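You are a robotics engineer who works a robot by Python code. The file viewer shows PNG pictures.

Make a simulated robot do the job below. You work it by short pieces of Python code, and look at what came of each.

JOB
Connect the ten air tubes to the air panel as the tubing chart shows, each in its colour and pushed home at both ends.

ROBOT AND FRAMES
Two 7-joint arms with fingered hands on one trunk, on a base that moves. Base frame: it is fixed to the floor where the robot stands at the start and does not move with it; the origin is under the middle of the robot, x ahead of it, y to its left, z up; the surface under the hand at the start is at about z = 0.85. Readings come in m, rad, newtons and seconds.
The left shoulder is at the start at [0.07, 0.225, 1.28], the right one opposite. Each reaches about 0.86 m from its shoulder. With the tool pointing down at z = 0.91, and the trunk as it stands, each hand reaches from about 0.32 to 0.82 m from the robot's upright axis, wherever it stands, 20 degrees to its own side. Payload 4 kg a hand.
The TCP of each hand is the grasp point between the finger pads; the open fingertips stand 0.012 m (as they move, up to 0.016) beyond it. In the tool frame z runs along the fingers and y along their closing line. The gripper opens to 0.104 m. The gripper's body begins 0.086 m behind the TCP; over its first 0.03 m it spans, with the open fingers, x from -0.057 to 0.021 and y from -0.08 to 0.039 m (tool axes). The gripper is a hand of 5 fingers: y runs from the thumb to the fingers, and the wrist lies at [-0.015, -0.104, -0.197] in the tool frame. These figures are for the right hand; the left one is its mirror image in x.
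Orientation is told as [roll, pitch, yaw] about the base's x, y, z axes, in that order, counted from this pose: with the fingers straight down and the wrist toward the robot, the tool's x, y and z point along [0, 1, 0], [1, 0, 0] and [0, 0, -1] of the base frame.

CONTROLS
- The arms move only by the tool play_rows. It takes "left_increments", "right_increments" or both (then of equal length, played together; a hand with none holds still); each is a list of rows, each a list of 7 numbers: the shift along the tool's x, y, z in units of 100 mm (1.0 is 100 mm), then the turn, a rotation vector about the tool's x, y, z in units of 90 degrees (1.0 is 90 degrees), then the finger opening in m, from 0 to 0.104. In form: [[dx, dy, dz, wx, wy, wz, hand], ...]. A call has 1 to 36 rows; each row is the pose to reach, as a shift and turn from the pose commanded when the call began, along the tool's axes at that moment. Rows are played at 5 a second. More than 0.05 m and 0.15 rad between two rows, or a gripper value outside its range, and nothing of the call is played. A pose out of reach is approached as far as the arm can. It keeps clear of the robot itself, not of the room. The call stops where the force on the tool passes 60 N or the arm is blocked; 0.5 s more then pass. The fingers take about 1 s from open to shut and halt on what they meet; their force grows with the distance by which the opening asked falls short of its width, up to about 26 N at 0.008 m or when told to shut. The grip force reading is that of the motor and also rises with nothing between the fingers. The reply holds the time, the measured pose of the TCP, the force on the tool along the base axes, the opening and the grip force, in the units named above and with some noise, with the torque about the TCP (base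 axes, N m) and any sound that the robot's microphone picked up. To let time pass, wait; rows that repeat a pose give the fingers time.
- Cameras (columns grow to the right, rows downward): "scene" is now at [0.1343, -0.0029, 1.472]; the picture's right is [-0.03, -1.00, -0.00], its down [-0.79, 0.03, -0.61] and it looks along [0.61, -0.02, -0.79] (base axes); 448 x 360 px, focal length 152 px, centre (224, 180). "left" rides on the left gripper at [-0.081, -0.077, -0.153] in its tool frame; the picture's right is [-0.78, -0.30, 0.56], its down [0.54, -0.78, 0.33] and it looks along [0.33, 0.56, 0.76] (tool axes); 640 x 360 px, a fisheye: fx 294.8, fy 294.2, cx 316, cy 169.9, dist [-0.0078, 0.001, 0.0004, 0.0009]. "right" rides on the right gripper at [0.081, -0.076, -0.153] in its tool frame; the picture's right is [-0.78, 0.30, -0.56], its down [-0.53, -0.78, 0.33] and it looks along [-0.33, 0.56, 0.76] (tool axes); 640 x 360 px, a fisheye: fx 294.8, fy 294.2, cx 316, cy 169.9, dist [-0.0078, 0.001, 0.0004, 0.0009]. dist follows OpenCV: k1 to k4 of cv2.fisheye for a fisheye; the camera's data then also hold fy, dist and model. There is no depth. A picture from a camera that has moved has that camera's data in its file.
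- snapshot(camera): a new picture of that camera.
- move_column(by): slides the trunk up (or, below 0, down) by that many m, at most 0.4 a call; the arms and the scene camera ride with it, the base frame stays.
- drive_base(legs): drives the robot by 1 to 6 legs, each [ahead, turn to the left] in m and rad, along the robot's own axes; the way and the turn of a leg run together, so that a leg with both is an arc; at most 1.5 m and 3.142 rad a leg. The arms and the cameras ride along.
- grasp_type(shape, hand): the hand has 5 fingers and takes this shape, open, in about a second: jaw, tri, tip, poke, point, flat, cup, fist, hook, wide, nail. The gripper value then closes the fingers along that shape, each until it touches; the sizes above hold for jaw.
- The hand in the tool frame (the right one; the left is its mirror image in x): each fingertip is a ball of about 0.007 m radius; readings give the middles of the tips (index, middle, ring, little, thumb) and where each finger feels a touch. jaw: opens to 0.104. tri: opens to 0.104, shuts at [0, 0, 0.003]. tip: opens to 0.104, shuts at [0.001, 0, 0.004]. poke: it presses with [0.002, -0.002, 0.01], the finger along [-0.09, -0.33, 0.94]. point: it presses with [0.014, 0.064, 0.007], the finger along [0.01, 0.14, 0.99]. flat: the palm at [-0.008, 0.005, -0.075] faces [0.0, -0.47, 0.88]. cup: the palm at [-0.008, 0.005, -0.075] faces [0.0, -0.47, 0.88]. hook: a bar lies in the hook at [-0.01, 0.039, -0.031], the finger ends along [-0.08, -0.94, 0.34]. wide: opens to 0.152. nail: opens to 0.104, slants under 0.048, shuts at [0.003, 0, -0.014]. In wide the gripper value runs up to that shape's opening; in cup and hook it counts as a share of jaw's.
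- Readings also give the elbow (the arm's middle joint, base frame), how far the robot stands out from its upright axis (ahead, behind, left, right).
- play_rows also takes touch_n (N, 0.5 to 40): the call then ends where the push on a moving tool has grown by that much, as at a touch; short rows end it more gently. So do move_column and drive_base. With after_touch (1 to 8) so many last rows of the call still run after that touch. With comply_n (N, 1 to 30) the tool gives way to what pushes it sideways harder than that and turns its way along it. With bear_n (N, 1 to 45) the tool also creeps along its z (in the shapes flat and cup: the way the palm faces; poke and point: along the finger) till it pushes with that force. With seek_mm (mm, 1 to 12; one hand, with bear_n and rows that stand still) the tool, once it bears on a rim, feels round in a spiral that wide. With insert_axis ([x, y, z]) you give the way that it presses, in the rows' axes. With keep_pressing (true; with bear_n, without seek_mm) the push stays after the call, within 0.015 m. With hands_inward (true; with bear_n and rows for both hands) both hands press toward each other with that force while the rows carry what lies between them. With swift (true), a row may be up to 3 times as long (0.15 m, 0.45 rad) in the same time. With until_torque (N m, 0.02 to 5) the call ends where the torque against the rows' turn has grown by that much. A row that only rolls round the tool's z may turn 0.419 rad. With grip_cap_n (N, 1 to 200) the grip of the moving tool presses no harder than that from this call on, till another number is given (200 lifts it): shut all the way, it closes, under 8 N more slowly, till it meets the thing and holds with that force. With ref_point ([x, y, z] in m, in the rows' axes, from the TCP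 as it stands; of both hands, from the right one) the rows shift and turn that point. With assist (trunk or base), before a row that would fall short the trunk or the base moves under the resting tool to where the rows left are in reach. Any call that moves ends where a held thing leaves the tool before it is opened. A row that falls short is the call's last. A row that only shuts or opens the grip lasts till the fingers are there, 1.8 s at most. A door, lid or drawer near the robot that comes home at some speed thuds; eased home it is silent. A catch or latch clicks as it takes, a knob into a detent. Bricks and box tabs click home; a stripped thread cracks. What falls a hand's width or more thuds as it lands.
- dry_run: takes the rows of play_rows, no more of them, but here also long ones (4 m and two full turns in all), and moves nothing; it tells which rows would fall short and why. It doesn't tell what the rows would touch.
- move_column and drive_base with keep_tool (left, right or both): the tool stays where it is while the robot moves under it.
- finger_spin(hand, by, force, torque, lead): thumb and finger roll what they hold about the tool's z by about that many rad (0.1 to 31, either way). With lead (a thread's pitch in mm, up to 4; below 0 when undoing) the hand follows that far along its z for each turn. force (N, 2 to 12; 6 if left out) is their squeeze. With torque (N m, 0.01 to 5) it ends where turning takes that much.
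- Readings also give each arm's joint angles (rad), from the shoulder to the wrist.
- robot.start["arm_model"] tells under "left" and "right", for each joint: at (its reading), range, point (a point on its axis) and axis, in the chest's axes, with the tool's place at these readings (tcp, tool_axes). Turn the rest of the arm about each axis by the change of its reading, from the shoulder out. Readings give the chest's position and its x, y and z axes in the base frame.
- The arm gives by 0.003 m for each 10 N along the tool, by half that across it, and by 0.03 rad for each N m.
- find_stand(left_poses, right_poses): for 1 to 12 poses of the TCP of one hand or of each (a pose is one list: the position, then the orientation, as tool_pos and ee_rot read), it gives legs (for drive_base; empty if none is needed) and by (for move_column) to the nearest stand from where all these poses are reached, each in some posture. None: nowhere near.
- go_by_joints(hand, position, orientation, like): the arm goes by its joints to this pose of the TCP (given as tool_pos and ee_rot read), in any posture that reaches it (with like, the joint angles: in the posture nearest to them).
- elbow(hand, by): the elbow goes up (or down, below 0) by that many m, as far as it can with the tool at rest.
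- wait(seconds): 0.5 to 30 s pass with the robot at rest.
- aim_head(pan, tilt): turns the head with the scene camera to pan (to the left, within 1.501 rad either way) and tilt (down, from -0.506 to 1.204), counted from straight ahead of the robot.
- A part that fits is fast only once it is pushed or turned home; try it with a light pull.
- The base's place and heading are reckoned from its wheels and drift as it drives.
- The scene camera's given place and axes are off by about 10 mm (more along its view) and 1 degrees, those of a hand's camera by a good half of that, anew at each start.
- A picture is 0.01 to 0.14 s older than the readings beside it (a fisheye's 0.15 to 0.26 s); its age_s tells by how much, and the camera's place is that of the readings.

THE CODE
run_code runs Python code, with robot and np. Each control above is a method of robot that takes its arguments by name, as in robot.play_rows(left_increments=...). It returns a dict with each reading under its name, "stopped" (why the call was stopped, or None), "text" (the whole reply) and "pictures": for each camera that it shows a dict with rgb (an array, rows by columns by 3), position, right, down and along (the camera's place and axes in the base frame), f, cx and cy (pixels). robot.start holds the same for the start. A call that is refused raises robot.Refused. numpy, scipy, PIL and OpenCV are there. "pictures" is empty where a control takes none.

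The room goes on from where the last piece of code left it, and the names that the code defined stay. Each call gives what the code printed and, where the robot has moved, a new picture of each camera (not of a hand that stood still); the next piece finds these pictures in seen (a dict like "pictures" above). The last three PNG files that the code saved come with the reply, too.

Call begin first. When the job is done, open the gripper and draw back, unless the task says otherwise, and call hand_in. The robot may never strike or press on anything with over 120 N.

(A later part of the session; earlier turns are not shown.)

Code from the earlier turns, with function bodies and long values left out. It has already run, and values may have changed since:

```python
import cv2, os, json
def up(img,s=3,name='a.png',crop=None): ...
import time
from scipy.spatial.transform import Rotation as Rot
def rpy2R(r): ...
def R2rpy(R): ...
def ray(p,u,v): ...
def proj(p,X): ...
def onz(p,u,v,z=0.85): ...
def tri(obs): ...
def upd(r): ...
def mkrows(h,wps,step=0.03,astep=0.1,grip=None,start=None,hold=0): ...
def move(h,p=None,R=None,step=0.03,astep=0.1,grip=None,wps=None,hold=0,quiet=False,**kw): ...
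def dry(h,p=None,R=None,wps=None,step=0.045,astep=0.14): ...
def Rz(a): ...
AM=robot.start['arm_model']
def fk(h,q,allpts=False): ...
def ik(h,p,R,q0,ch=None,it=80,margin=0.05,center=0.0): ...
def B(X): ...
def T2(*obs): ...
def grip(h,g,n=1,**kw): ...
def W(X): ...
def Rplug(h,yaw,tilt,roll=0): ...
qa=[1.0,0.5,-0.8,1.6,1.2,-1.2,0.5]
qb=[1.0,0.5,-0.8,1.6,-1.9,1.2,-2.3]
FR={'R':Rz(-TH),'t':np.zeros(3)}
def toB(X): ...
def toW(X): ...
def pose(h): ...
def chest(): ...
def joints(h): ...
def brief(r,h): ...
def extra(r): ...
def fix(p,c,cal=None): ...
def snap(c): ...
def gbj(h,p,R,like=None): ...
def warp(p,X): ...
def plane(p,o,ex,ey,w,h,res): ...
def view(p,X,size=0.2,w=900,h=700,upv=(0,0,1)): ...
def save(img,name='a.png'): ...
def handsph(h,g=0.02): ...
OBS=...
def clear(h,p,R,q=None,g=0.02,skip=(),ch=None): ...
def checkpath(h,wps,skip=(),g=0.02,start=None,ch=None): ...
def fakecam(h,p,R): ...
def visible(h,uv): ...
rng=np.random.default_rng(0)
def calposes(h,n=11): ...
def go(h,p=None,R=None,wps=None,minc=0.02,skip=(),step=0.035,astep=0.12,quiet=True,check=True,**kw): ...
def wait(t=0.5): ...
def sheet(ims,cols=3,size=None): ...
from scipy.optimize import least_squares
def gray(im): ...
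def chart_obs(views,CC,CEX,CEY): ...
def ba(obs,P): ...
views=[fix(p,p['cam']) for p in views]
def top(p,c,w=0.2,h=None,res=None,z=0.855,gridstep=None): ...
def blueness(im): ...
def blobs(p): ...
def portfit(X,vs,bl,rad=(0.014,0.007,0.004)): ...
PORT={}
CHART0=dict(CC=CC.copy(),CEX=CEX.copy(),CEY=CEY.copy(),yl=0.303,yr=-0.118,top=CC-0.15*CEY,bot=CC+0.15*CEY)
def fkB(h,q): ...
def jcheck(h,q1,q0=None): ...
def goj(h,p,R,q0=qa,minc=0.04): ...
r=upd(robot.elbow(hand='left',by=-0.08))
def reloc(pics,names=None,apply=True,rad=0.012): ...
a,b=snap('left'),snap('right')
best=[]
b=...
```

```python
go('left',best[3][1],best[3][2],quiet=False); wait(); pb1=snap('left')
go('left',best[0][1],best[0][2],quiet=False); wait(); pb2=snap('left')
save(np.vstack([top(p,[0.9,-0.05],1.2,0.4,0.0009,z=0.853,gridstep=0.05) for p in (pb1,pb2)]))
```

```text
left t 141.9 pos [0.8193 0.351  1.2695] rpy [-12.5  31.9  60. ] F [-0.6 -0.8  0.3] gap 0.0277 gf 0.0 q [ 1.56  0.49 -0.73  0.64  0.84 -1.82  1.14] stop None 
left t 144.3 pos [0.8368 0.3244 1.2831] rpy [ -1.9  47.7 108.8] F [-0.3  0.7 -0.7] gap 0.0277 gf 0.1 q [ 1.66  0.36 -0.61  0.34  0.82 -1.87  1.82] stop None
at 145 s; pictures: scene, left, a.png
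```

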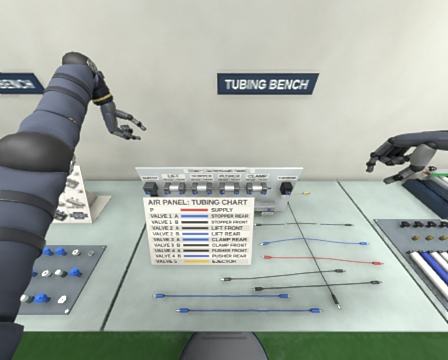

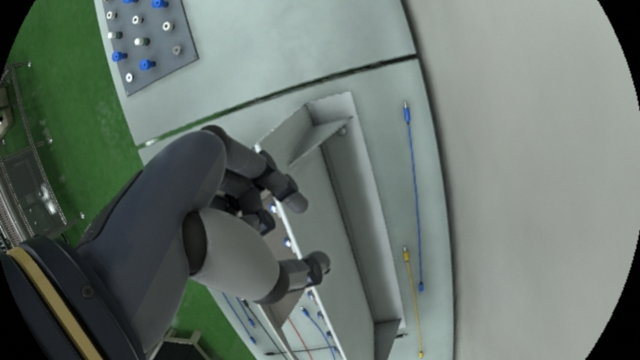

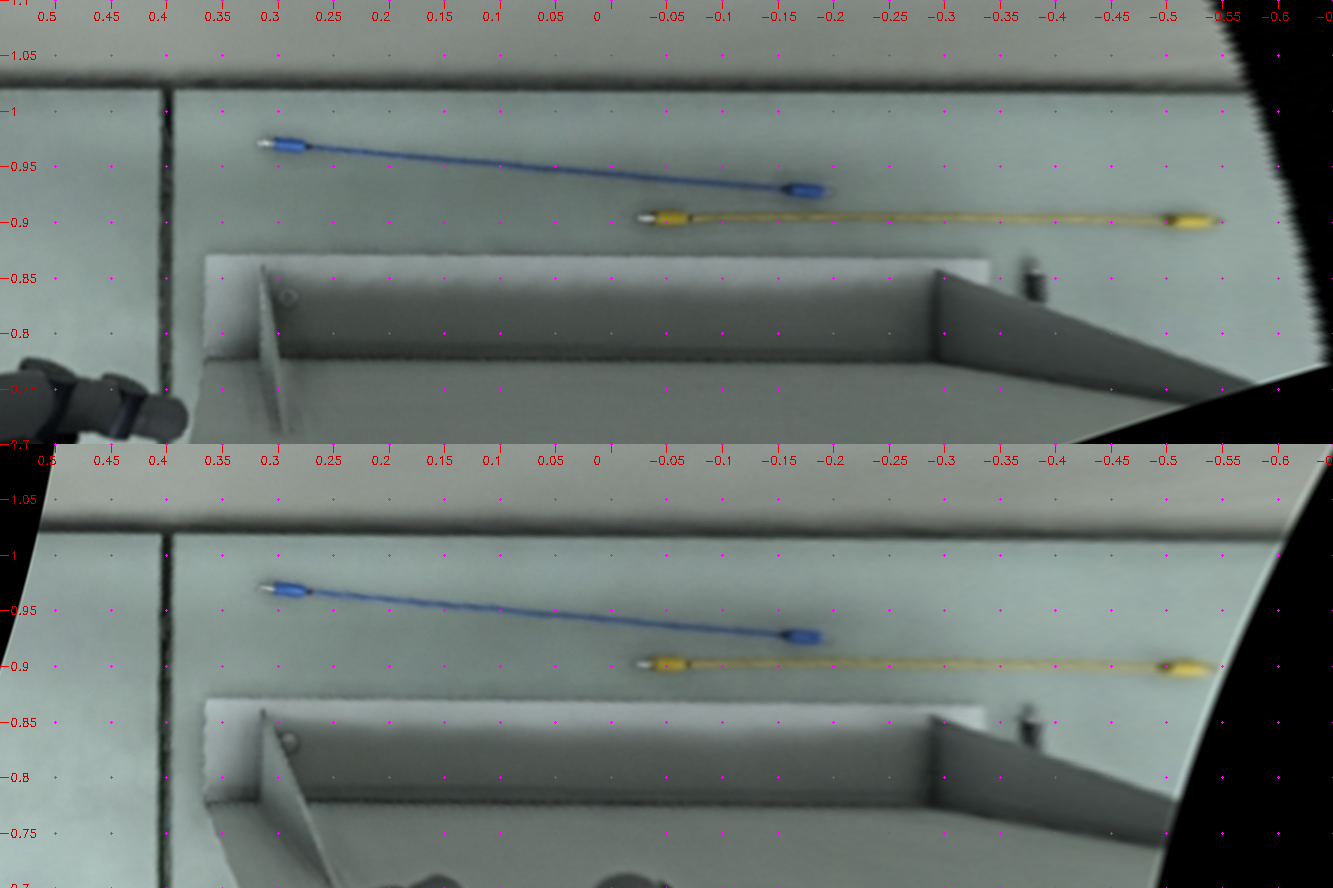

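```python
OBS['pbase']=([0.77,-0.34,0.85],[0.872,0.366,0.86])
for i in range(4):
    OBS['gusL%d'%i]=([0.77,0.308,0.85+0.07*i],[0.862-0.02*i,0.318,0.92+0.07*i]); OBS['gusR%d'%i]=([0.77,-0.296,0.85+0.07*i],[0.862-0.02*i,-0.286,0.92+0.07*i])
CHK=['chart%d'%(i+10) for i in range(6)]
Rc=rpy2R([0,np.radians(30),0]); nC=np.array([0.866,0,-0.5]); dC=np.array([-0.5,0,-0.866])
ptop=np.array([0.6466,0.0925,1.1146])+0.003*nC
go('left',[0.72,0.25,1.28],rpy2R([0,0.4,0.3]))
r=upd(robot.grasp_type(shape='jaw',hand='left')); grip('left',0.04,3)
print(checkpath('left',[(ptop-0.05*dC+[0,-0.008,0],Rc),(ptop+0.03*dC,Rc)],skip=CHK,g=0.04))
go('left',ptop-0.04*dC+[0,-0.008,0],Rc,skip=CHK,quiet=False)
wait(); a=snap('left'); b=snap('right')
save(sheet([view(a,ptop,0.2,700,600),view(b,ptop,0.3,700,600)],2))
```

```text
((0.014, 'cyl', 3), np.float64(0.0), array([ 1.42,  0.53, -1.5 ,  1.63,  1.33, -1.52,  1.1 ]))
Traceback (most recent call last):
  File "code22", line 11, in <module>
    go('left',ptop-0.04*dC+[0,-0.008,0],Rc,skip=CHK,quiet=False)
    ~~^^^^^^^^^^^^^^^^^^^^^^^^^^^^^^^^^^^^^^^^^^^^^^^^^^^^^^^^^^
  File "code12", line 6, in go
    if w[0]<minc: raise Exception('clearance %s'%(w,))
                  ^^^^^^^^^^^^^^^^^^^^^^^^^^^^^^^^^^^^
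Exception: clearance (0.019, 'panel', 3)
at 151 s; pictures: scene, left
```

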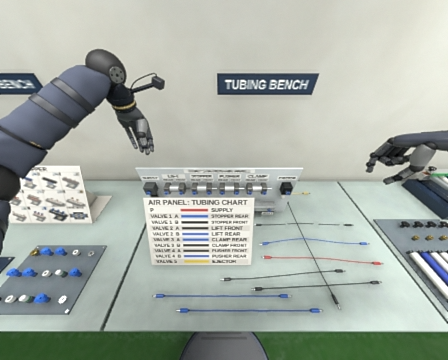

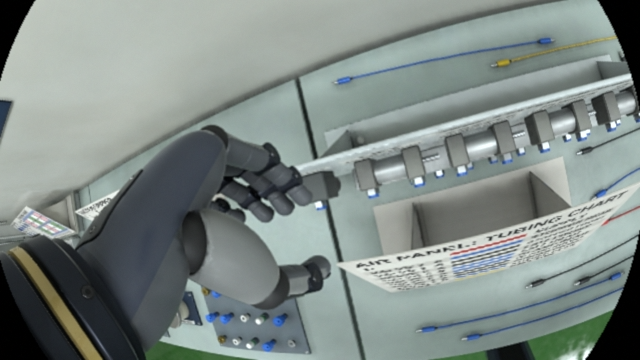

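```python
grip('left',0.03,2)
go('left',wps=[([0.66,0.085,1.24],Rc),(ptop-0.03*dC+[0,-0.008,0],Rc)],skip=CHK,quiet=False)
wait(); a=snap('left'); b=snap('right')
save(sheet([view(a,ptop,0.2,700,600),view(b,ptop,0.3,700,600)],2))
```

```text
left t 154.6 pos [0.664  0.0845 1.1391] rpy [ 0.1 29.9 -0. ] F [ 0.2 -0.  -0.5] gap 0.0289 gf 0.0 q [ 1.48  0.46 -1.4   1.49  1.37 -1.63  1.01] stop None
at 155 s; pictures: scene, left, a.png
```

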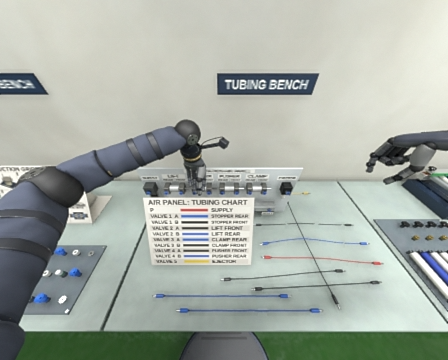

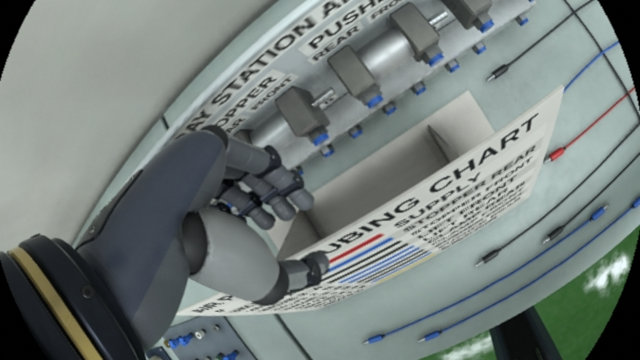

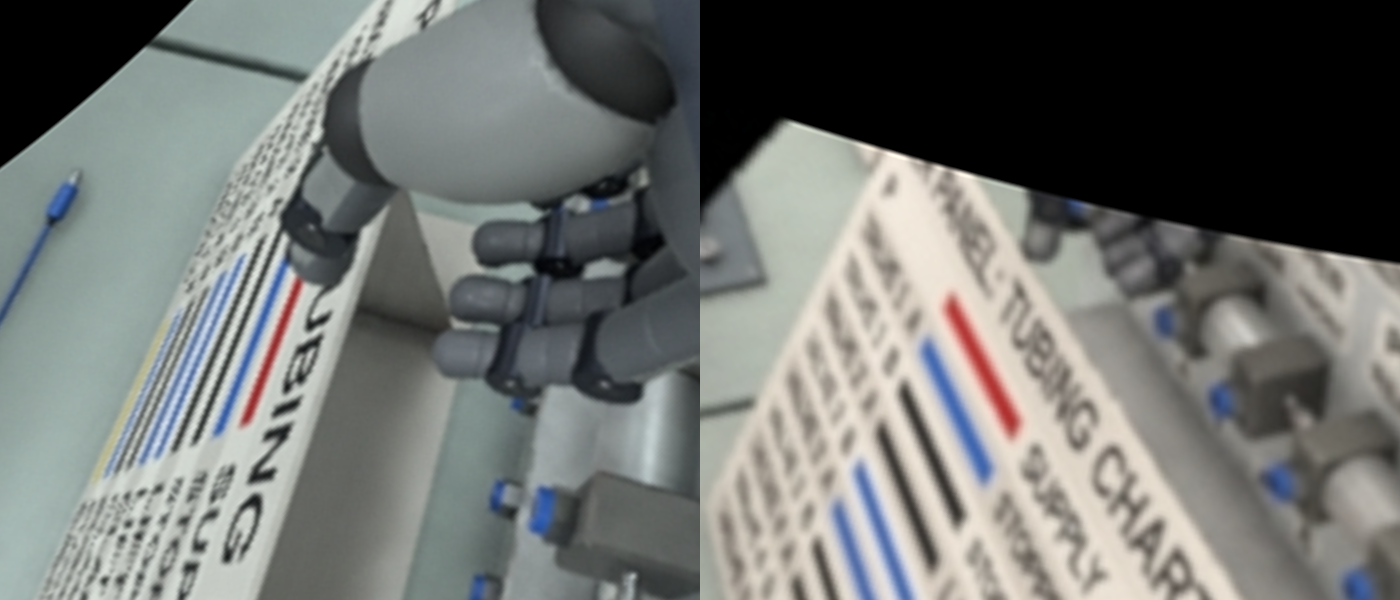

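```python
r=move('left',ptop+0.04*dC+[0,-0.008,0],Rc,step=0.01,touch_n=4)
if not r['stopped']:
    r=grip('left',0.012,2); brief(r,'left')
    r=grip('left',0.0,3); brief(r,'left'); print(r['left_fingertips'])
    r=wait(1); brief(r,'left')
```

```text
left t 158.4 pos [0.6289 0.0854 1.0791] rpy [-0.4 29.9 -0.4] F [0.3 0.  0.1] gap 0.0289 gf 0.2 q [ 1.36  0.52 -1.44  1.64  1.28 -1.55  1.11] stop None 
left t 160.1 pos [0.6297 0.0846 1.0796] rpy [-0.4 29.9 -0.4] F [-1.1  0.5  0.1] gap 0.012 gf 0.0 q [ 1.36  0.52 -1.44  1.64  1.28 -1.55  1.11] stop None left_mean force: [-0.28, 0.15, 0.28] | right_mean force: [0.0, -0.03, -0.16]
left t 161.4 pos [0.6294 0.0843 1.0791] rpy [-0.5 30.1 -0.5] F [-0.1  0.9 -0.9] gap 0.0 gf 25.9 q [ 1.36  0.52 -1.44  1.64  1.28 -1.55  1.1 ] stop None left_mean force: [0.12, 0.01, -0.32] | left_touch: [[-0.0059, 0.003, 0.0047], [0.0106, 0.0021, 0.0029], [0.0282, -0.0006, 0.0013], [0.0423, -0.0005, -0.0123], [-0.0012, -0.0008, 0.0032]] | right_mean force: [0.15, 0.1, -0.15]
[[-0.006, 0.007, 0.0034], [0.0098, 0.0061, 0.0028], [0.0281, 0.0055, 0.0008], [0.0432, 0.0044, -0.012], [-0.0016, -0.0051, 0.0031]]
left t 162.4 pos [0.6294 0.0845 1.0791] rpy [-0.7 29.9 -0.6] F [-0.3  0.5  0.5] gap 0.0 gf 25.4 q [ 1.36  0.52 -1.44  1.64  1.28 -1.55  1.1 ] stop None left_mean force: [-0.42, 0.05, -0.16] | left_touch: [[-0.0055, 0.0027, 0.0038], [0.0097, 0.0021, 0.0022], [0.0278, 0.0004, 0.001], [0.0421, -0.0008, -0.0124], [0.0005, -0.0009, 0.0029]] | right_mean force: [0.07, 0.07, 0.05]
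at 162 s; pictures: scene, left
```

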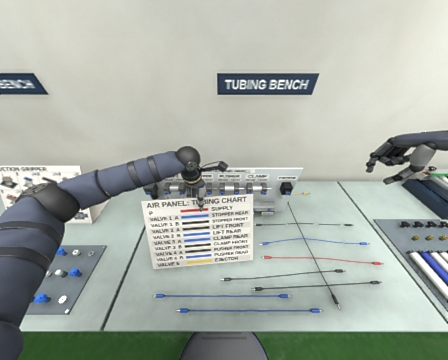

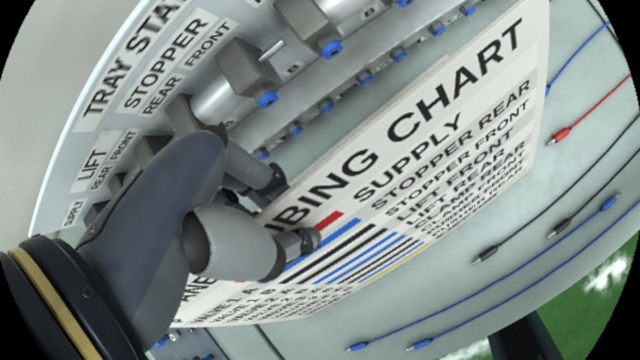

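```python
p,R=pose('left')
r=move('left',p+[-0.005,0,0.015],R,step=0.004,touch_n=10)
r=wait(1); brief(r,'left'); print(FR['R']@np.array(r['left_ft_torque']))
b=snap('right'); save(view(b,[0.6,-0.05,0.97],0.45,900,700))
```

```text
left t 163.7 pos [0.6251 0.0838 1.094 ] rpy [-0.2 30.4 -0.3] F [ 0.2 -0.5 -2.7] gap 0.0 gf 26.2 q [ 1.38  0.52 -1.42  1.67  1.31 -1.58  1.12] stop None left_touch: [[-0.0052, 0.0034, 0.0046], [0.0099, 0.0006, 0.003], [0.0268, -0.0018, -0.0002], -, [0.001, -0.0001, 0.0018]]
left t 164.7 pos [0.6253 0.0836 1.0942] rpy [-0.1 30.4 -0.3] F [-0.  -0.2 -2.3] gap 0.0 gf 25.8 q [ 1.38  0.52 -1.42  1.66  1.31 -1.58  1.12] stop None left_mean force: [0.17, -0.06, -2.48] | left_touch: [[-0.005, 0.0045, 0.0049], [0.0097, 0.0014, 0.0041], [0.0274, -0.0011, -0.0003], -, [0.0004, 0.0005, 0.0021]] | right_mean force: [0.1, 0.07, 0.09]
[-0.0851 -0.1037 -0.02  ]
at 165 s; pictures: scene, left, a.png
```

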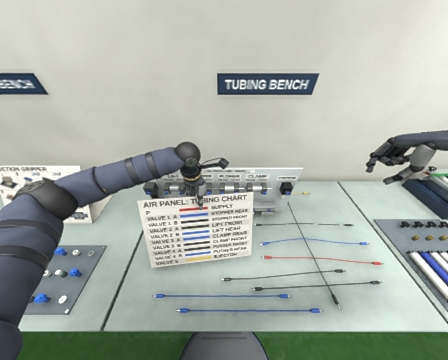

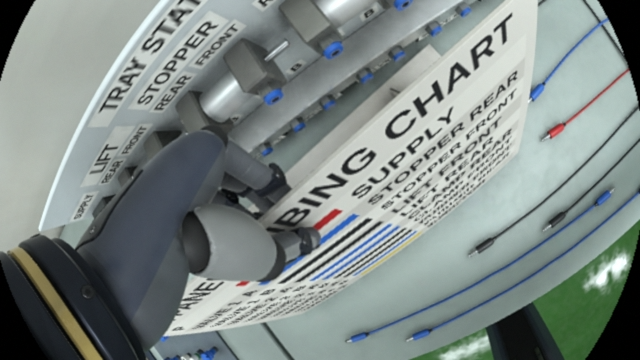

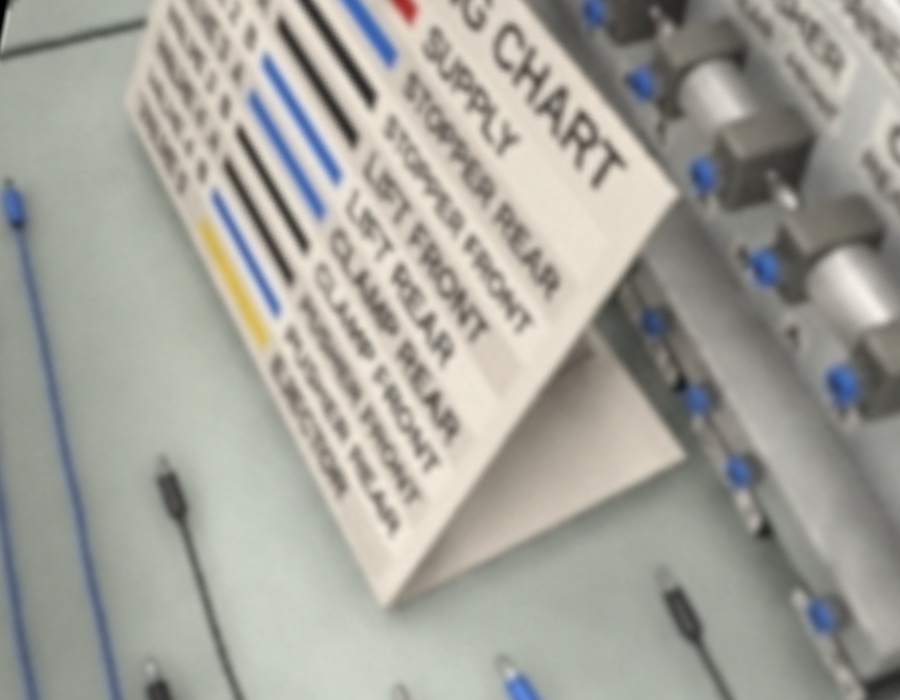

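```python
def ikmulti(h,p,R,ch,n=4,skip=('table',),g=0.025):
    out=[]
    for k in range(n):
        q0=np.array(qa)+rng.normal(0,0.5,7) if k%2==0 else np.array(qb)+rng.normal(0,0.5,7)
        q0=np.clip(q0,np.array(AM[h]['range'])[:,0]+0.2,np.array(AM[h]['range'])[:,1]-0.2)
        q,e=ik(h,p,R,q0,ch=ch,it=35,center=0.03,margin=0.1)
        if e<0.001: out.append((clear(h,p,R,q,g,skip,ch),q))
    return sorted(out,key=lambda t:-t[0][0])
def sho(h,ch): return ch[0]+ch[1]@np.array([0.0697,0.225 if h=='left' else -0.225,0])
def search(h,p,yaw,bases,N=4000):
    res=[]; s=1 if h=='right' else -1
    for i in range(N):
        a=(yaw+rng.uniform(-15,15),rng.uniform(20,70),rng.uniform(-10,50)); R=Rplug(h,*a)
        c=clear(h,p,R,skip=('table',))
        if c[0]<0.02: continue
        sp=handsph(h); 
        if ((p+sp[:,:3]@R.T)[:,2]-sp[:,3])[2:].min()<0.855: continue
        bx,by,bh,bz=bases(); ch=(np.array([bx,by,bz]),Rz(np.radians(bh)))
        d=np.linalg.norm(p+R@np.array([-0.015*s,-0.104,-0.197])-sho(h,ch))
        if d>0.62: continue
        o=ikmulti(h,p,R,ch,2)
        if o: res.append((o[0][0],np.round(a),np.round([bx,by,bh,bz],2),round(d,3),np.round(o[0][1],2)))
        if len(res)>150: break
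    res.sort(key=lambda t:-t[0][0]); return res
t0=time.time()
res=search('right',np.array([0.928,-0.175,0.858]),90,lambda:(0.15,rng.uniform(-0.5,-0.3),rng.uniform(30,85),rng.uniform(1.15,1.3)))
for x in res[:8]: print(x)
print(time.time()-t0)
res2=search('left',np.array([0.97,0.29,0.858]),-90,lambda:(0.15,rng.uniform(0.0,0.2),-rng.uniform(30,85),rng.uniform(1.15,1.3)))
for x in res2[:8]: print(x)
print(time.time()-t0)
```

```text
((0.012, 'panel', 25), array([105.,  39.,  17.]), array([ 0.15, -0.44, 47.6 ,  1.17]), np.float64(0.603), array([ 1.41,  0.83, -1.81,  0.82, -1.02,  0.63, -2.51]))
((0.004, 'gusR2', 26), array([103.,  32.,  17.]), array([ 0.15, -0.44, 67.35,  1.19]), np.float64(0.566), array([ 0.39,  1.21, -0.39,  1.1 ,  1.42, -0.87,  0.83]))
((0.002, 'panel', 25), array([105.,  33.,  19.]), array([ 0.15, -0.41, 57.37,  1.17]), np.float64(0.578), array([ 0.67,  0.98, -0.4 ,  1.03,  1.25, -1.08,  0.72]))
((0.001, 'gusR2', 26), array([102.,  32.,  18.]), array([ 0.15, -0.42, 58.37,  1.19]), np.float64(0.576), array([ 1.02,  1.15, -1.22,  1.04, -1.54,  0.74, -2.28]))
((-0.011, 'panel', 24), array([105.,  32.,  19.]), array([ 0.15, -0.35, 49.81,  1.26]), np.float64(0.603), array([ 0.98,  0.95, -1.22,  0.82,  1.77, -0.74,  0.51]))
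((-0.012, 'panel', 24), array([105.,  20.,  19.]), array([ 0.15, -0.49, 75.1 ,  1.19]), np.float64(0.581), array([ 0.53,  1.28, -0.55,  1.  , -1.76,  0.99, -2.33]))
((-0.013, 'panel', 24), array([104.,  28.,  16.]), array([ 0.15, -0.32, 53.19,  1.23]), np.float64(0.572), array([ 1.03,  1.19, -1.4 ,  1.06,  1.77, -0.64,  0.63]))
((-0.013, 'panel', 24), array([103.,  24.,  21.]), array([ 0.15, -0.38, 67.23,  1.18]), np.float64(0.561), array([ 0.31,  1.33, -0.37,  1.14, -1.64,  0.99, -2.37]))
2.844846248626709
4.985546588897705
at 165 s; pictures: none, as the robot has not moved
```

```python
from scipy.optimize import minimize
def allsph(h,q,ch,g=0.025):
    c,Cm=ch; P,Rt,pts,_=fk(h,q,True); p=Cm@P+c; R=Cm@Rt; pts=pts@Cm.T+c
    s=handsph(h,g); C=p+s[:,:3]@R.T
    A=np.array([pts[3]+(pts[5]-pts[3])*t for t in np.linspace(0,1,11)]+[pts[1]+(pts[3]-pts[1])*t for t in np.linspace(0.3,1,6)])
    return p,R,np.r_[C,A],np.r_[s[:,3],np.full(len(A),0.058)]
def dists(C,rad,names):
    lo=np.array([OBS[n][0] for n in names]); hi=np.array([OBS[n][1] for n in names])
    d=np.maximum(lo[None]-C[:,None],C[:,None]-hi[None]); out=np.linalg.norm(np.maximum(d,0),axis=2)+np.minimum(d.max(2),0)
    return out.min(1)-rad
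def optstand(h,pt,bb,tries=25,axis=np.array([0,1.,0]),ymax=0.35,zmax=0.45):
    names=[n for n in OBS if n!='table' and not n.startswith('chart1')]; rg=np.array(AM[h]['range']); out=[]
    bnds=bb+[(a+0.15,b-0.15) for a,b in rg]+[(-0.1,0.05)]; bnds[7]=(0.55,2.3)
    for k in range(tries):
        x0=np.array([rng.uniform(a,b) for a,b in bnds]); x0[4:11]=np.clip(np.array(qa)+rng.normal(0,0.4,7),[b[0] for b in bnds[4:11]],[b[1] for b in bnds[4:11]]); x0[-1]=-0.05
        def ev(x): return allsph(h,x[4:11],(np.array([x[0],x[1],x[3]]),Rz(x[2])))
        def ineq(x):
            p,R,C,rad=ev(x); y=R[:,1]
            return np.r_[dists(C,rad,names)-x[-1],(C[:,2]-rad)[2:]-0.857-np.r_[np.zeros(15),np.full(len(C)-17,0.015)],ymax**2-(y@axis)**2,zmax**2-y[2]**2]
        s=minimize(lambda x:-x[-1]*10,x0,method='SLSQP',bounds=bnds,constraints=[dict(type='eq',fun=lambda x:ev(x)[0]-pt),dict(type='ineq',fun=ineq)],options=dict(maxiter=60))
        if np.linalg.norm(ev(s.x)[0]-pt)<1e-3 and ineq(s.x).min()>-1e-3: out.append((s.x,ev(s.x)[1]))
    out.sort(key=lambda t:-t[0][-1])
    for x,R in out[:5]: print(h,'clear',x[-1].round(3),'base',x[:4].round(2),'q',x[4:11].round(2),'toolz',R[:,2].round(2),'tooly',R[:,1].round(2))
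    return out
t0=time.time()
o1=optstand('right',np.array([0.928,-0.175,0.858]),[(0.1,0.17),(-0.48,-0.2),(0,1.5),(1.2,1.43)],12)
o2=optstand('left',np.array([0.97,0.29,0.858]),[(0.1,0.17),(-0.1,0.17),(-1.5,0),(1.2,1.43)],12)
print(time.time()-t0)
```

```text
right clear 0.006 base [ 0.16 -0.37  0.9   1.2 ] q [ 1.58  1.12 -2.41  1.21  1.2   0.29  1.55] toolz [-0.18  0.68 -0.71] tooly [0.93 0.35 0.1 ]
right clear 0.006 base [ 0.12 -0.48  0.91  1.2 ] q [ 0.75  0.66 -0.34  0.74  1.39 -0.6   0.12] toolz [-0.18  0.68 -0.71] tooly [0.93 0.35 0.1 ]
right clear 0.006 base [ 0.17 -0.29  1.04  1.2 ] q [-0.58  1.29  0.18  1.37 -0.56  0.27  2.76] toolz [-0.18  0.68 -0.71] tooly [0.93 0.35 0.1 ]
right clear 0.0 base [ 0.17 -0.48  1.4   1.2 ] q [ 0.19  0.99  0.56  0.78  1.48 -1.57 -2.57] toolz [ 0.3   0.58 -0.76] tooly [-0.93  0.35 -0.1 ]
right clear -0.016 base [ 0.17 -0.22  1.32  1.25] q [-0.46  1.65 -0.56  0.92  2.71 -1.15 -2.61] toolz [ 0.29 -0.04 -0.96] tooly [-0.89  0.35 -0.28]
left clear 0.014 base [ 0.17  0.17 -0.8   1.2 ] q [-0.53  1.18  0.29  1.27  2.21 -0.3  -0.07] toolz [ 0.11 -0.7  -0.71] tooly [0.99 0.05 0.11]
left clear 0.01 base [ 0.17  0.17 -0.95  1.27] q [-0.35  0.92  0.51  0.83 -0.92  0.77  2.54] toolz [-0.02 -0.7  -0.72] tooly [ 0.98 -0.15  0.11]
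left clear 0.008 base [ 0.17  0.17 -0.73  1.2 ] q [ 0.55  1.49 -1.1   1.25 -0.81  0.26 -2.85] toolz [-0.   -0.66 -0.75] tooly [ 0.98  0.13 -0.12]
left clear -0.007 base [ 0.17  0.17 -1.32  1.3 ] q [-0.58  1.7  -1.04  1.07  2.71 -0.23  0.56] toolz [-0.24  0.01 -0.97] tooly [ 0.91  0.35 -0.23]
left clear -0.052 base [ 0.17  0.17 -1.39  1.23] q [ 2.8   2.05 -2.05  0.55 -2.59  1.84 -0.07] toolz [ 0.32  0.13 -0.94] tooly [-0.94  0.18 -0.3 ]
18.590200662612915
at 165 s; pictures: none, as the robot has not moved
```

```python
# chart frame: origin at the middle of the printed face; x to the right, y down the card, z into the card
CO0=CHART0['CC']+0.0075*CHART0['CEX']; CR0=np.array([CHART0['CEX'],CHART0['CEY'],np.cross(CHART0['CEX'],CHART0['CEY'])]).T
REFC=gray(plane(views[13],CO0,CR0[:,0],CR0[:,1],420,300,0.001)); r2=gray(plane(views[3],CO0,CR0[:,0],CR0[:,1],420,300,0.001))
r2=(r2-r2[150:,100:].mean())/r2[150:,100:].std()*REFC[150:,100:].std()+REFC[150:,100:].mean(); REFC[:70,200:]=r2[:70,200:]
def chartfit(pics,O,Rm,srs=(30,14,6,4)):
    for sr in srs:
        M=[]
        for p in pics:
            im=gray(plane(p,O,Rm[:,0],Rm[:,1],520,400,0.001))
            for u in range(30,400,30):
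                for v in range(28,280,30):
                    hw=26; t=cv2.GaussianBlur(REFC,(0,0),1.0)[v-hw:v+hw+1,u-hw:u+hw+1]
                    if t.std()<20: continue
                    x0,y0=u+50-hw-sr,v+50-hw-sr; m=cv2.matchTemplate(im[y0:y0+2*(hw+sr)+1,x0:x0+2*(hw+sr)+1],t,cv2.TM_CCOEFF_NORMED); _,mx,_,(a,b)=cv2.minMaxLoc(m)
                    if mx<0.72: continue
                    uv=proj(p,O+(u-210+a-sr)*0.001*Rm[:,0]+(v-150+b-sr)*0.001*Rm[:,1])
                    if 3<uv[0]<637 and 3<uv[1]<357: M.append((p,np.array([u-210,v-150,0])*0.001,uv))
        f=lambda x: np.concatenate([proj(p,O+x[:3]+Rot.from_rotvec(x[3:]).as_matrix()@Rm@X)-uv for p,X,uv in M])
        x=least_squares(f,np.zeros(6),loss='cauchy',f_scale=1.0,x_scale=0.001).x
        e=np.median(np.abs(f(x))); O=O+x[:3]; Rm=Rot.from_rotvec(x[3:]).as_matrix()@Rm
    print('chart n',len(M),'err',e.round(2),'O',O,'rot from home',np.degrees(Rot.from_matrix(Rm@CR0.T).as_rotvec()))
    return O,Rm
a=snap('left'); b=snap('right'); p,R=pose('left')
best_=None
for t1 in np.radians(np.arange(-12,13,3)):
  for t2 in np.radians(np.arange(-12,13,3)):
    for t3 in np.radians(np.arange(-9,10,3)):
        D=R@Rot.from_rotvec([t1,t3,t2]).as_matrix()@Rc.T; O=p+D@(CO0-np.array([0.6294,0.0845,1.0791])); Rm=D@CR0
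        s=0
        for pic in (a,b):
            im=gray(plane(pic,O,Rm[:,0],Rm[:,1],105,75,0.004))[:,50:]; s+=np.corrcoef(im.ravel(),cv2.resize(REFC,(105,75),interpolation=cv2.INTER_AREA)[:,50:].ravel())[0,1]
        if best_ is None or s>best_[0]: best_=(s,O,Rm)
print(best_[0])
CO,CR=chartfit([a,b],best_[1],best_[2],(12,8,4))
save(sheet([plane(x,CO,CR[:,0],CR[:,1],520,400,0.001) for x in (a,b)],2))
```

```text
0.7336915682649352
chart n 211 err 0.18 O [0.5748 0.0886 0.9968] rot from home [ 2.1869 -4.0037  7.3412]
at 165 s; pictures: a.png
```

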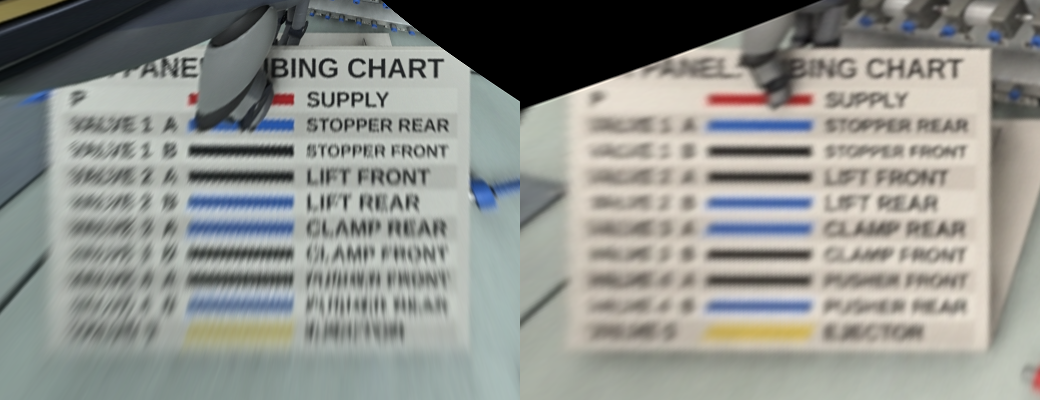

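```python
def chart_inhand(h):
    p,R=pose(h); return R.T@(CO-p),R.T@CR
def chart_tool(ih,O,Rm):
    R=Rm@ih[1].T; return O-R@ih[0],R
FOOTC=np.array([0.592,0.0925,0.85])
def chart_at(x,y,dz,yaw):
    D=Rz(np.radians(yaw)); return np.array([x,y,0.85+dz])+D@(CO0-FOOTC),D@CR0
CPTS=np.array([[x,y,z] for x,z in ((0.494,0.85),(0.69,0.85),(0.65,1.116)) for y in (-0.118,0.303)]); CPL=(CPTS-CO0)@CR0
def chart_corners(O,Rm): return O+CPL@Rm.T
print(chart_corners(CO,CR))
ih=chart_inhand('left')
p,R=chart_tool(ih,*chart_at(0.555,0.0925,0.04,0))
r=move('left',p,R,step=0.008,astep=0.03); r=wait(1); brief(r,'left')
a=snap('left'); b=snap('right'); p,R=pose('left')
CO,CR=chartfit([a,b],p+R@ih[0],R@ih[1],(12,8,4)); print(chart_corners(CO,CR))
```

```text
[[ 0.5342 -0.1241  0.8499]
 [ 0.4799  0.2932  0.864 ]
 [ 0.7281 -0.0993  0.864 ]
 [ 0.6739  0.3179  0.8781]
 [ 0.6707 -0.1157  1.1263]
 [ 0.6164  0.3016  1.1404]]
left t 166.4 pos [0.5898 0.0867 1.1188] rpy [-3.4 34.2 -9. ] F [ 0.9 -0.1 -2.1] gap 0.0 gf 25.6 q [ 1.41  0.57 -1.4   1.75  1.43 -1.61  1.04] stop None left_touch: [[-0.0053, 0.0039, 0.0058], [0.0114, 0.001, 0.0034], [0.0271, -0.0024, 0.0012], -, [0.0006, 0.0, 0.0015]]
left t 167.4 pos [0.5896 0.0864 1.1184] rpy [-3.4 34.2 -9. ] F [-0.  -0.1 -3.3] gap 0.0 gf 26.1 q [ 1.41  0.56 -1.4   1.75  1.43 -1.61  1.04] stop None left_mean force: [0.26, -0.1, -2.41] | left_touch: [[-0.0049, 0.0037, 0.0047], [0.0109, 0.0006, 0.0043], [0.0271, -0.0023, 0.0005], -, [0.001, -0.0011, 0.0028]] | right_mean force: [0.07, 0.01, -0.28]
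chart n 204 err 0.16 O [0.5394 0.0945 1.0213] rot from home [ 0.7991 -3.49    0.4586]
[[ 0.4719 -0.1147  0.8792]
 [ 0.4683  0.3063  0.885 ]
 [ 0.6675 -0.1132  0.8912]
 [ 0.6639  0.3077  0.8969]
 [ 0.6114 -0.1173  1.1542]
 [ 0.6078  0.3037  1.16  ]]
at 167 s; pictures: scene, left
```

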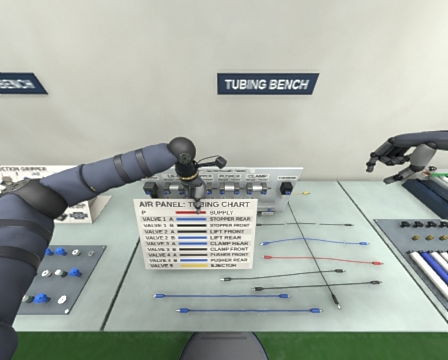

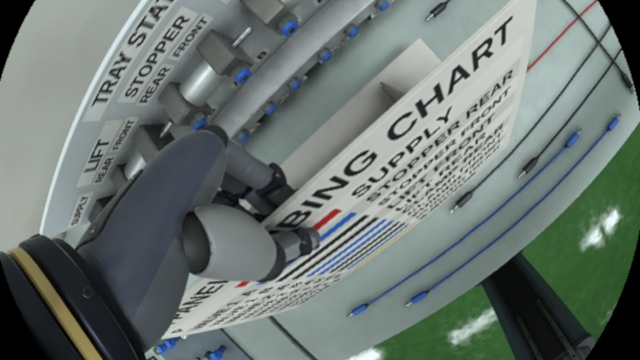

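```python
ih=chart_inhand('left')
def chartpts(O,Rm):
    c=chart_corners(O,Rm); P=[]
    for i,j in ((0,1),(2,3),(4,5),(0,2),(1,3),(0,4),(1,5)): P+=[c[i]+(c[j]-c[i])*t for t in np.linspace(0,1,12)]
    return np.array(P)
def chartpath(keys,h='left'):
    wps=[]; names=[n for n in OBS if n not in CHK and n!='table']
    for a,b in zip(keys[:-1],keys[1:]):
        a=np.array(a,float); b=np.array(b,float); n=int(max(1,np.ceil(abs(b[3]-a[3])/15))); worst=9; xm=9
        for t in np.linspace(0,1,20):
            P=chartpts(*chart_at(*(a+(b-a)*t))); worst=min(worst,dists(P,0,names).min()); xm=min(xm,np.linalg.norm((P-chest()[0])[:,:2],axis=1).min())
        print(b,'chart clear',round(worst,3),'to robot axis',round(xm,3))
        wps+=[chart_tool(ih,*chart_at(*(a+(b-a)*i/n))) for i in range(1,n+1)]
    return wps
pitch=lambda:None
keys=[(0.56,0.0925,0.04,0),(0.53,0.0925,0.09,0),(0.50,0.45,0.09,0),(0.49,0.48,0.09,90),(0.53,0.445,0.09,90),(0.53,0.445,0.03,90)]
wps=chartpath(keys); print(checkpath('left',wps,skip=CHK)); dry('left',wps=wps)
```

```text
[0.53   0.0925 0.09   0.    ] chart clear 0.057 to robot axis 0.31
[0.5  0.45 0.09 0.  ] chart clear 0.05 to robot axis 0.299
[ 0.49  0.48  0.09 90.  ] chart clear 0.034 to robot axis 0.369
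[ 0.53   0.445  0.09  90.   ] chart clear 0.021 to robot axis 0.4
[ 0.53   0.445  0.03  90.   ] chart clear -0.003 to robot axis 0.4
((0.094, 'cyl', 3), np.float64(0.0), array([ 1.02,  1.6 , -1.11,  1.77,  1.58, -1.4 ,  1.61]))
every row is in reach
left fingertips at the last pose, as now bent (base frame): [[0.422, 0.59, 1.101], [0.405, 0.588, 1.103], [0.389, 0.587, 1.105], [0.374, 0.592, 1.115], [0.417, 0.58, 1.11]]
at 167 s; pictures: scene
```

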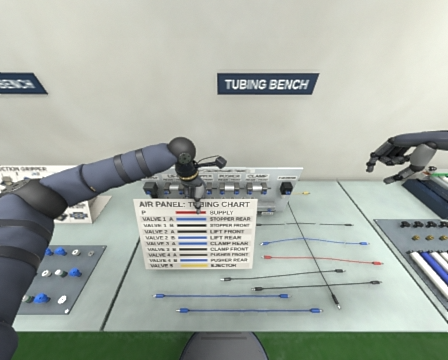

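```python
keys=[(0.56,0.0925,0.04,0),(0.53,0.0925,0.09,0),(0.50,0.45,0.09,0)]
r=go('left',wps=chartpath(keys),skip=CHK,step=0.018,astep=0.06,quiet=False)
keys=[(0.50,0.45,0.09,0),(0.49,0.48,0.09,90),(0.515,0.45,0.08,90)]
if not r['stopped']: r=go('left',wps=chartpath(keys),skip=CHK,step=0.018,astep=0.06,quiet=False)
r=wait(1); a=snap('left'); b=snap('right'); p,R=pose('left')
CO,CR=chartfit([a,b],p+R@ih[0],R@ih[1],(12,8,4)); print(chart_corners(CO,CR))
save(np.hstack([top(fix(views[k],'left'),[0.55,0.45],0.4,0.6,0.0008,z=0.853,gridstep=0.05) for k in (12,21)]+[top(pb2,[0.55,0.45],0.4,0.6,0.0008,z=0.853,gridstep=0.05)]))
```

```text
[0.53   0.0925 0.09   0.    ] chart clear 0.057 to robot axis 0.31
[0.5  0.45 0.09 0.  ] chart clear 0.05 to robot axis 0.299
left t 172.7 pos [0.5349 0.4422 1.1702] rpy [ -4.9  37.4 -10.4] F [ 0.7 -0.5 -2.3] gap 0.0 gf 26.0 q [ 1.4   1.36 -1.25  1.69  1.62 -1.72  0.2 ] stop None left_touch: [[-0.0075, 0.0033, 0.0049], [0.0097, 0.0023, 0.0038], [0.0278, 0.0007, 0.0007], -, [0.0003, -0.0015, 0.0015]]
[ 0.49  0.48  0.09 90.  ] chart clear 0.034 to robot axis 0.37
[ 0.515  0.45   0.08  90.   ] chart clear 0.036 to robot axis 0.397
left t 179.8 pos [0.5234 0.485  1.1579] rpy [-5.1 37.2 79.3] F [-0.6  0.2 -2.9] gap 0.0 gf 25.7 q [ 1.3   1.65 -1.24  1.8   1.61 -1.55  1.6 ] stop None left_touch: [[-0.0048, 0.0033, 0.0046], [0.0099, 0.0009, 0.0051], [0.0281, -0.0004, 0.002], -, [-0.0006, -0.0012, 0.0024]]
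chart n 91 err 0.03 O [0.5176 0.4337 1.0614] rot from home [ 0.7039 -3.3959 87.7787]
[[0.7291 0.3541 0.9294]
 [0.3086 0.3705 0.9171]
 [0.7364 0.5497 0.9385]
 [0.3159 0.5662 0.9262]
 [0.7267 0.4978 1.2023]
 [0.3062 0.5142 1.19  ]]
at 181 s; pictures: scene, left, a.png
```

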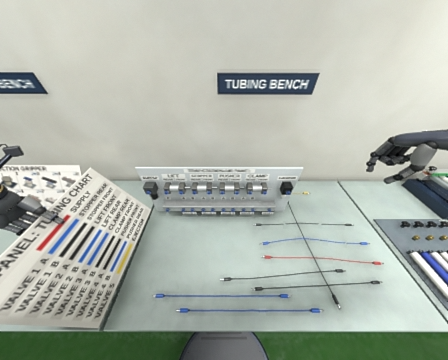

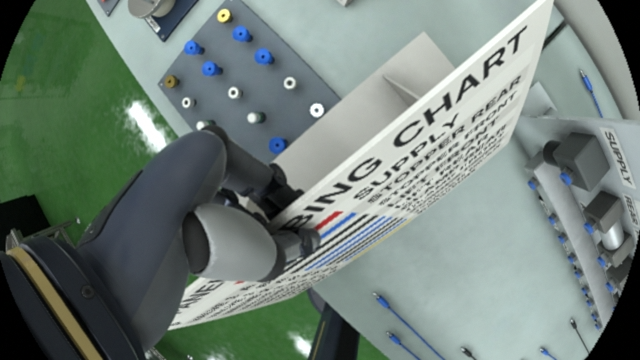

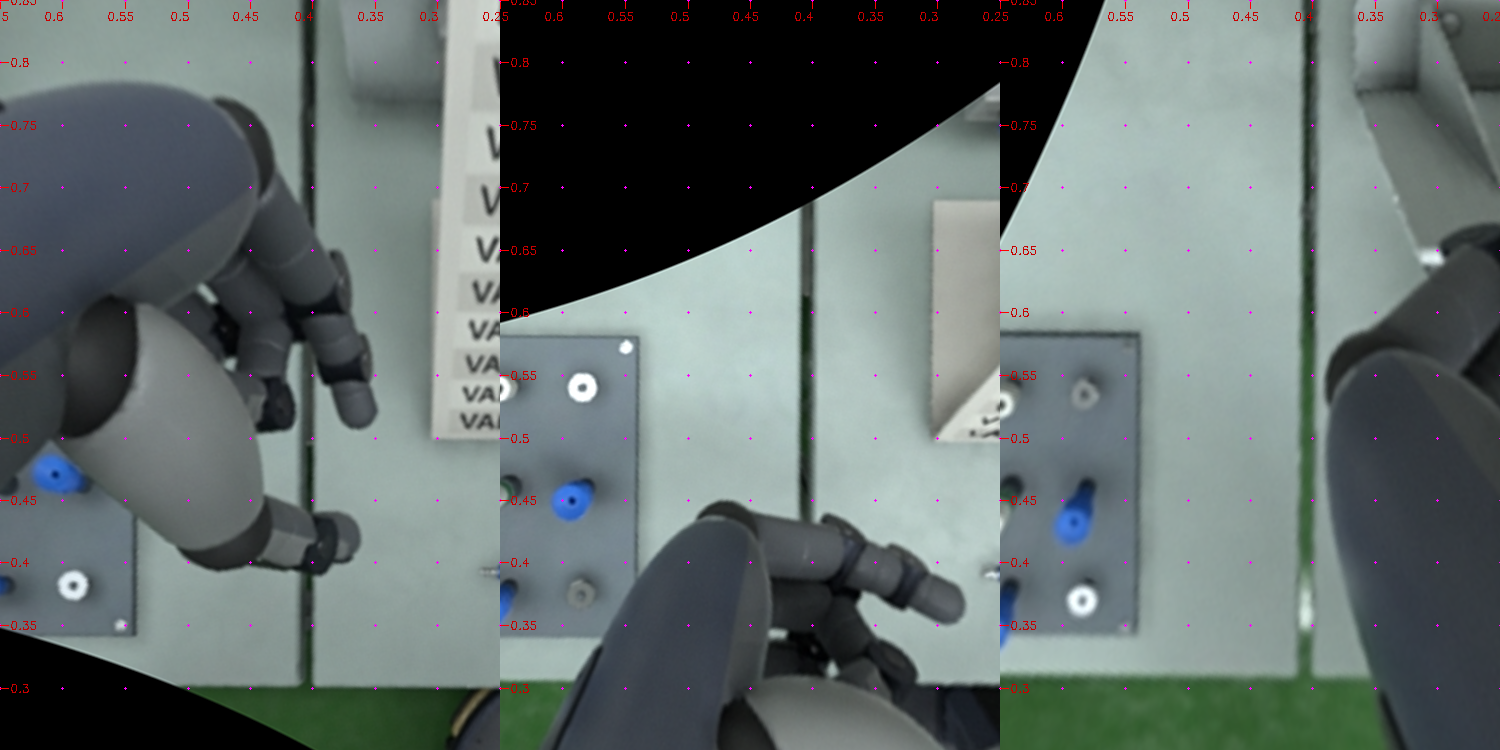

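```python
ih=chart_inhand('left')
# keep the hand's pitch (the chart hangs anyway), fix yaw and side tilt
O,Rm=chart_at(0.525,0.428,0.02,90); D=Rot.from_rotvec(np.array([-1,0,0])*np.radians(-2.5)).as_matrix(); Rm=D@Rm
p,R=chart_tool(ih,O,Rm); print(chart_corners(O,Rm))
r=move('left',wps=[([p[0],p[1],pose('left')[0][2]],R),(p,R)],step=0.008,astep=0.03); r=wait(1); brief(r,'left')
a=snap('left'); p,R=pose('left')
CO,CR=chartfit([a],p+R@ih[0],R@ih[1],(12,8,4)); print(chart_corners(CO,CR))
```

```text
[[0.7355 0.336  0.8667]
 [0.3145 0.336  0.8667]
 [0.7355 0.5318 0.8753]
 [0.3145 0.5318 0.8753]
 [0.7355 0.4802 1.1393]
 [0.3145 0.4802 1.1393]]
left t 183.7 pos [0.5319 0.459  1.1008] rpy [-3.2 38.  82.6] F [ 0.  -0.8 -3.3] gap 0.0 gf 25.9 q [ 1.2   1.59 -1.3   1.83  1.56 -1.42  1.72] stop None left_touch: [[-0.0047, 0.0025, 0.0055], [0.0101, 0.0006, 0.0046], [0.0269, -0.0007, 0.0009], -, [0.0003, -0.0009, 0.0018]]
left t 184.7 pos [0.5322 0.459  1.101 ] rpy [-3.4 38.  82.7] F [-0.  -0.6 -2.8] gap 0.0 gf 26.1 q [ 1.2   1.59 -1.3   1.83  1.56 -1.42  1.72] stop None left_mean force: [-0.01, 0.13, -2.88] | left_touch: [[-0.0042, 0.0031, 0.0053], [0.0107, 0.0011, 0.0039], [0.0267, -0.0006, 0.001], -, [0.0013, -0.002, 0.0023]] | right_mean force: [-0.06, -0.1, -0.16]
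chart n 77 err 0.03 O [0.5241 0.409  1.0054] rot from home [ 1.32   -2.3993 89.8558]
[[0.736  0.3365 0.87  ]
 [0.3151 0.3375 0.865 ]
 [0.7364 0.5323 0.8781]
 [0.3155 0.5333 0.8731]
 [0.7331 0.4813 1.1422]
 [0.3122 0.4824 1.1372]]
at 185 s; pictures: scene, left
```

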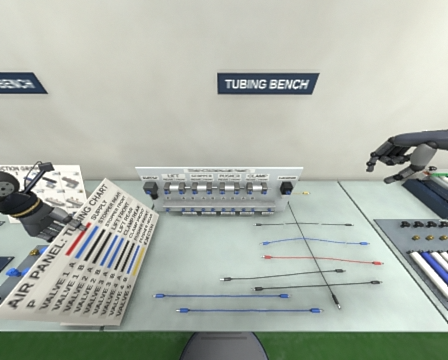

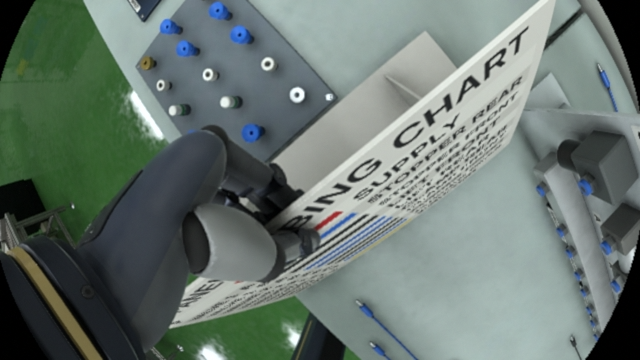

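```python
ih=chart_inhand('left')
p,R=pose('left')
r=move('left',p+[0,-0.003,-0.014],R,step=0.004)
pt,Rt=chart_tool(ih,*chart_at(0.525,0.430,-0.001,90))
r=move('left',pt,Rt,step=0.003,astep=0.015,touch_n=5); r=wait(1); brief(r,'left')
a=snap('left'); p,R=pose('left')
CO,CR=chartfit([a],p+R@ih[0],R@ih[1],(12,8,4)); print(chart_corners(CO,CR))
```

```text
left t 186.1 pos [0.5323 0.4558 1.0866] rpy [-3.3 37.9 82.7] F [ 0.3 -0.3 -2. ] gap 0.0 gf 26.4 q [ 1.17  1.58 -1.32  1.83  1.55 -1.38  1.73] stop None left_touch: [[-0.0065, 0.0035, 0.0049], [0.01, 0.0006, 0.0033], [0.0268, 0.0002, 0.0007], -, [0.0004, -0.0013, 0.0023]]
left t 187.5 pos [0.5328 0.4636 1.0777] rpy [-2.8 40.2 83.3] F [ 0.7 -0.2  1.5] gap 0.0 gf 25.8 q [ 1.16  1.57 -1.33  1.77  1.6  -1.36  1.67] stop None left_touch: [[-0.0064, 0.0027, 0.0056], [0.0106, 0.0012, 0.0042], [0.0274, -0.0005, 0.0012], -, [-0.0001, -0.0023, 0.0016]]
left t 188.5 pos [0.5328 0.4637 1.0776] rpy [-2.6 40.2 83.3] F [-0.4  0.1  2.5] gap 0.0 gf 26.6 q [ 1.16  1.57 -1.33  1.77  1.59 -1.36  1.67] stop None left_mean force: [0.32, -1.07, 2.21] | left_touch: [[-0.0069, 0.0029, 0.0052], [0.011, 0.0009, 0.0034], [0.0266, -0.0015, 0.0007], -, [0.0007, -0.0024, 0.0016]] | right_mean force: [-0.02, -0.15, 0.07]
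chart n 75 err 0.04 O [0.5253 0.409  0.985 ] rot from home [ 0.022   0.0184 89.3894]
[[0.7349 0.3292 0.8502]
 [0.314  0.3337 0.8504]
 [0.737  0.5252 0.8502]
 [0.3161 0.5297 0.8504]
 [0.7367 0.4852 1.1162]
 [0.3157 0.4897 1.1164]]
at 189 s; pictures: scene, left
```

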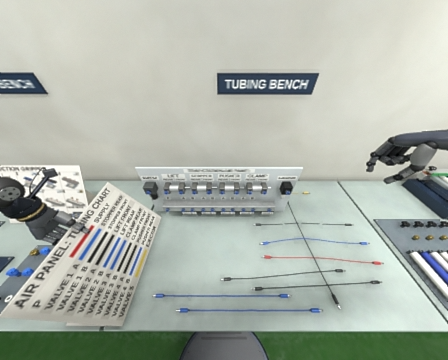

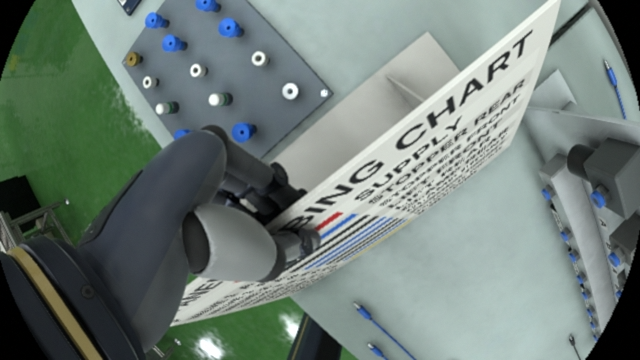

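```python
p,R=pose('left'); move('left',p+[0,0,0.001],R)
r=grip('left',0.02,2); r=grip('left',0.045,2); brief(r,'left')
p,R=pose('left'); r=move('left',p-0.08*CR[:,1],R,step=0.012)
r=move('left',pose('left')[0]+[0,0,0.08],R)
wait(); a=snap('left'); CO,CR=chartfit([a],CO,CR,(12,8,4)); print(chart_corners(CO,CR))
CPARK=(CO.copy(),CR.copy())
for i in range(6): OBS['chart%d'%(i+10)]=([0.31,0.328+0.026*i,0.85+0.045*i],[0.74,0.53 if i<4 else 0.365+0.026*i,0.895+0.045*i])
```

```text
left t 189.1 pos [0.534  0.4647 1.0787] rpy [-2.6 40.2 83.3] F [-0.3 -1.1 -0.4] gap 0.0 gf 25.7 q [ 1.16  1.58 -1.33  1.77  1.6  -1.36  1.67] stop None left_touch: [[-0.0076, 0.003, 0.0047], [0.0117, 0.0015, 0.0039], [0.0267, -0.001, 0.0012], -, [-0.0003, -0.0025, 0.0023]]
left t 191.5 pos [0.5341 0.4642 1.0785] rpy [-3.  40.6 83.2] F [ 0.1 -0.9  0.2] gap 0.045 gf 0.0 q [ 1.15  1.58 -1.33  1.76  1.6  -1.36  1.66] stop None left_mean force: [0.1, 0.17, 0.38] | right_mean force: [-0.17, -0.2, 0.0]
left t 193.4 pos [0.5345 0.5034 1.1497] rpy [-3.  40.6 83.2] F [0.3 0.1 0.8] gap 0.0451 gf 0.0 q [ 1.24  1.6  -1.2   1.66  1.64 -1.57  1.55] stop None 
left t 194.5 pos [0.5346 0.5045 1.2283] rpy [-2.9 40.3 83.2] F [-0.3  0.1 -0.3] gap 0.0451 gf 0.0 q [ 1.34  1.55 -1.05  1.61  1.64 -1.83  1.56] stop None 
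chart n 70 err 0.01 O [0.5247 0.4087 0.9849] rot from home [ 0.1011  0.0036 89.3621]
[[0.7341 0.3289 0.8498]
 [0.3132 0.3335 0.8503]
 [0.7363 0.5248 0.85  ]
 [0.3153 0.5295 0.8505]
 [0.7362 0.4846 1.116 ]
 [0.3152 0.4892 1.1165]]
at 195 s; pictures: scene, left
```

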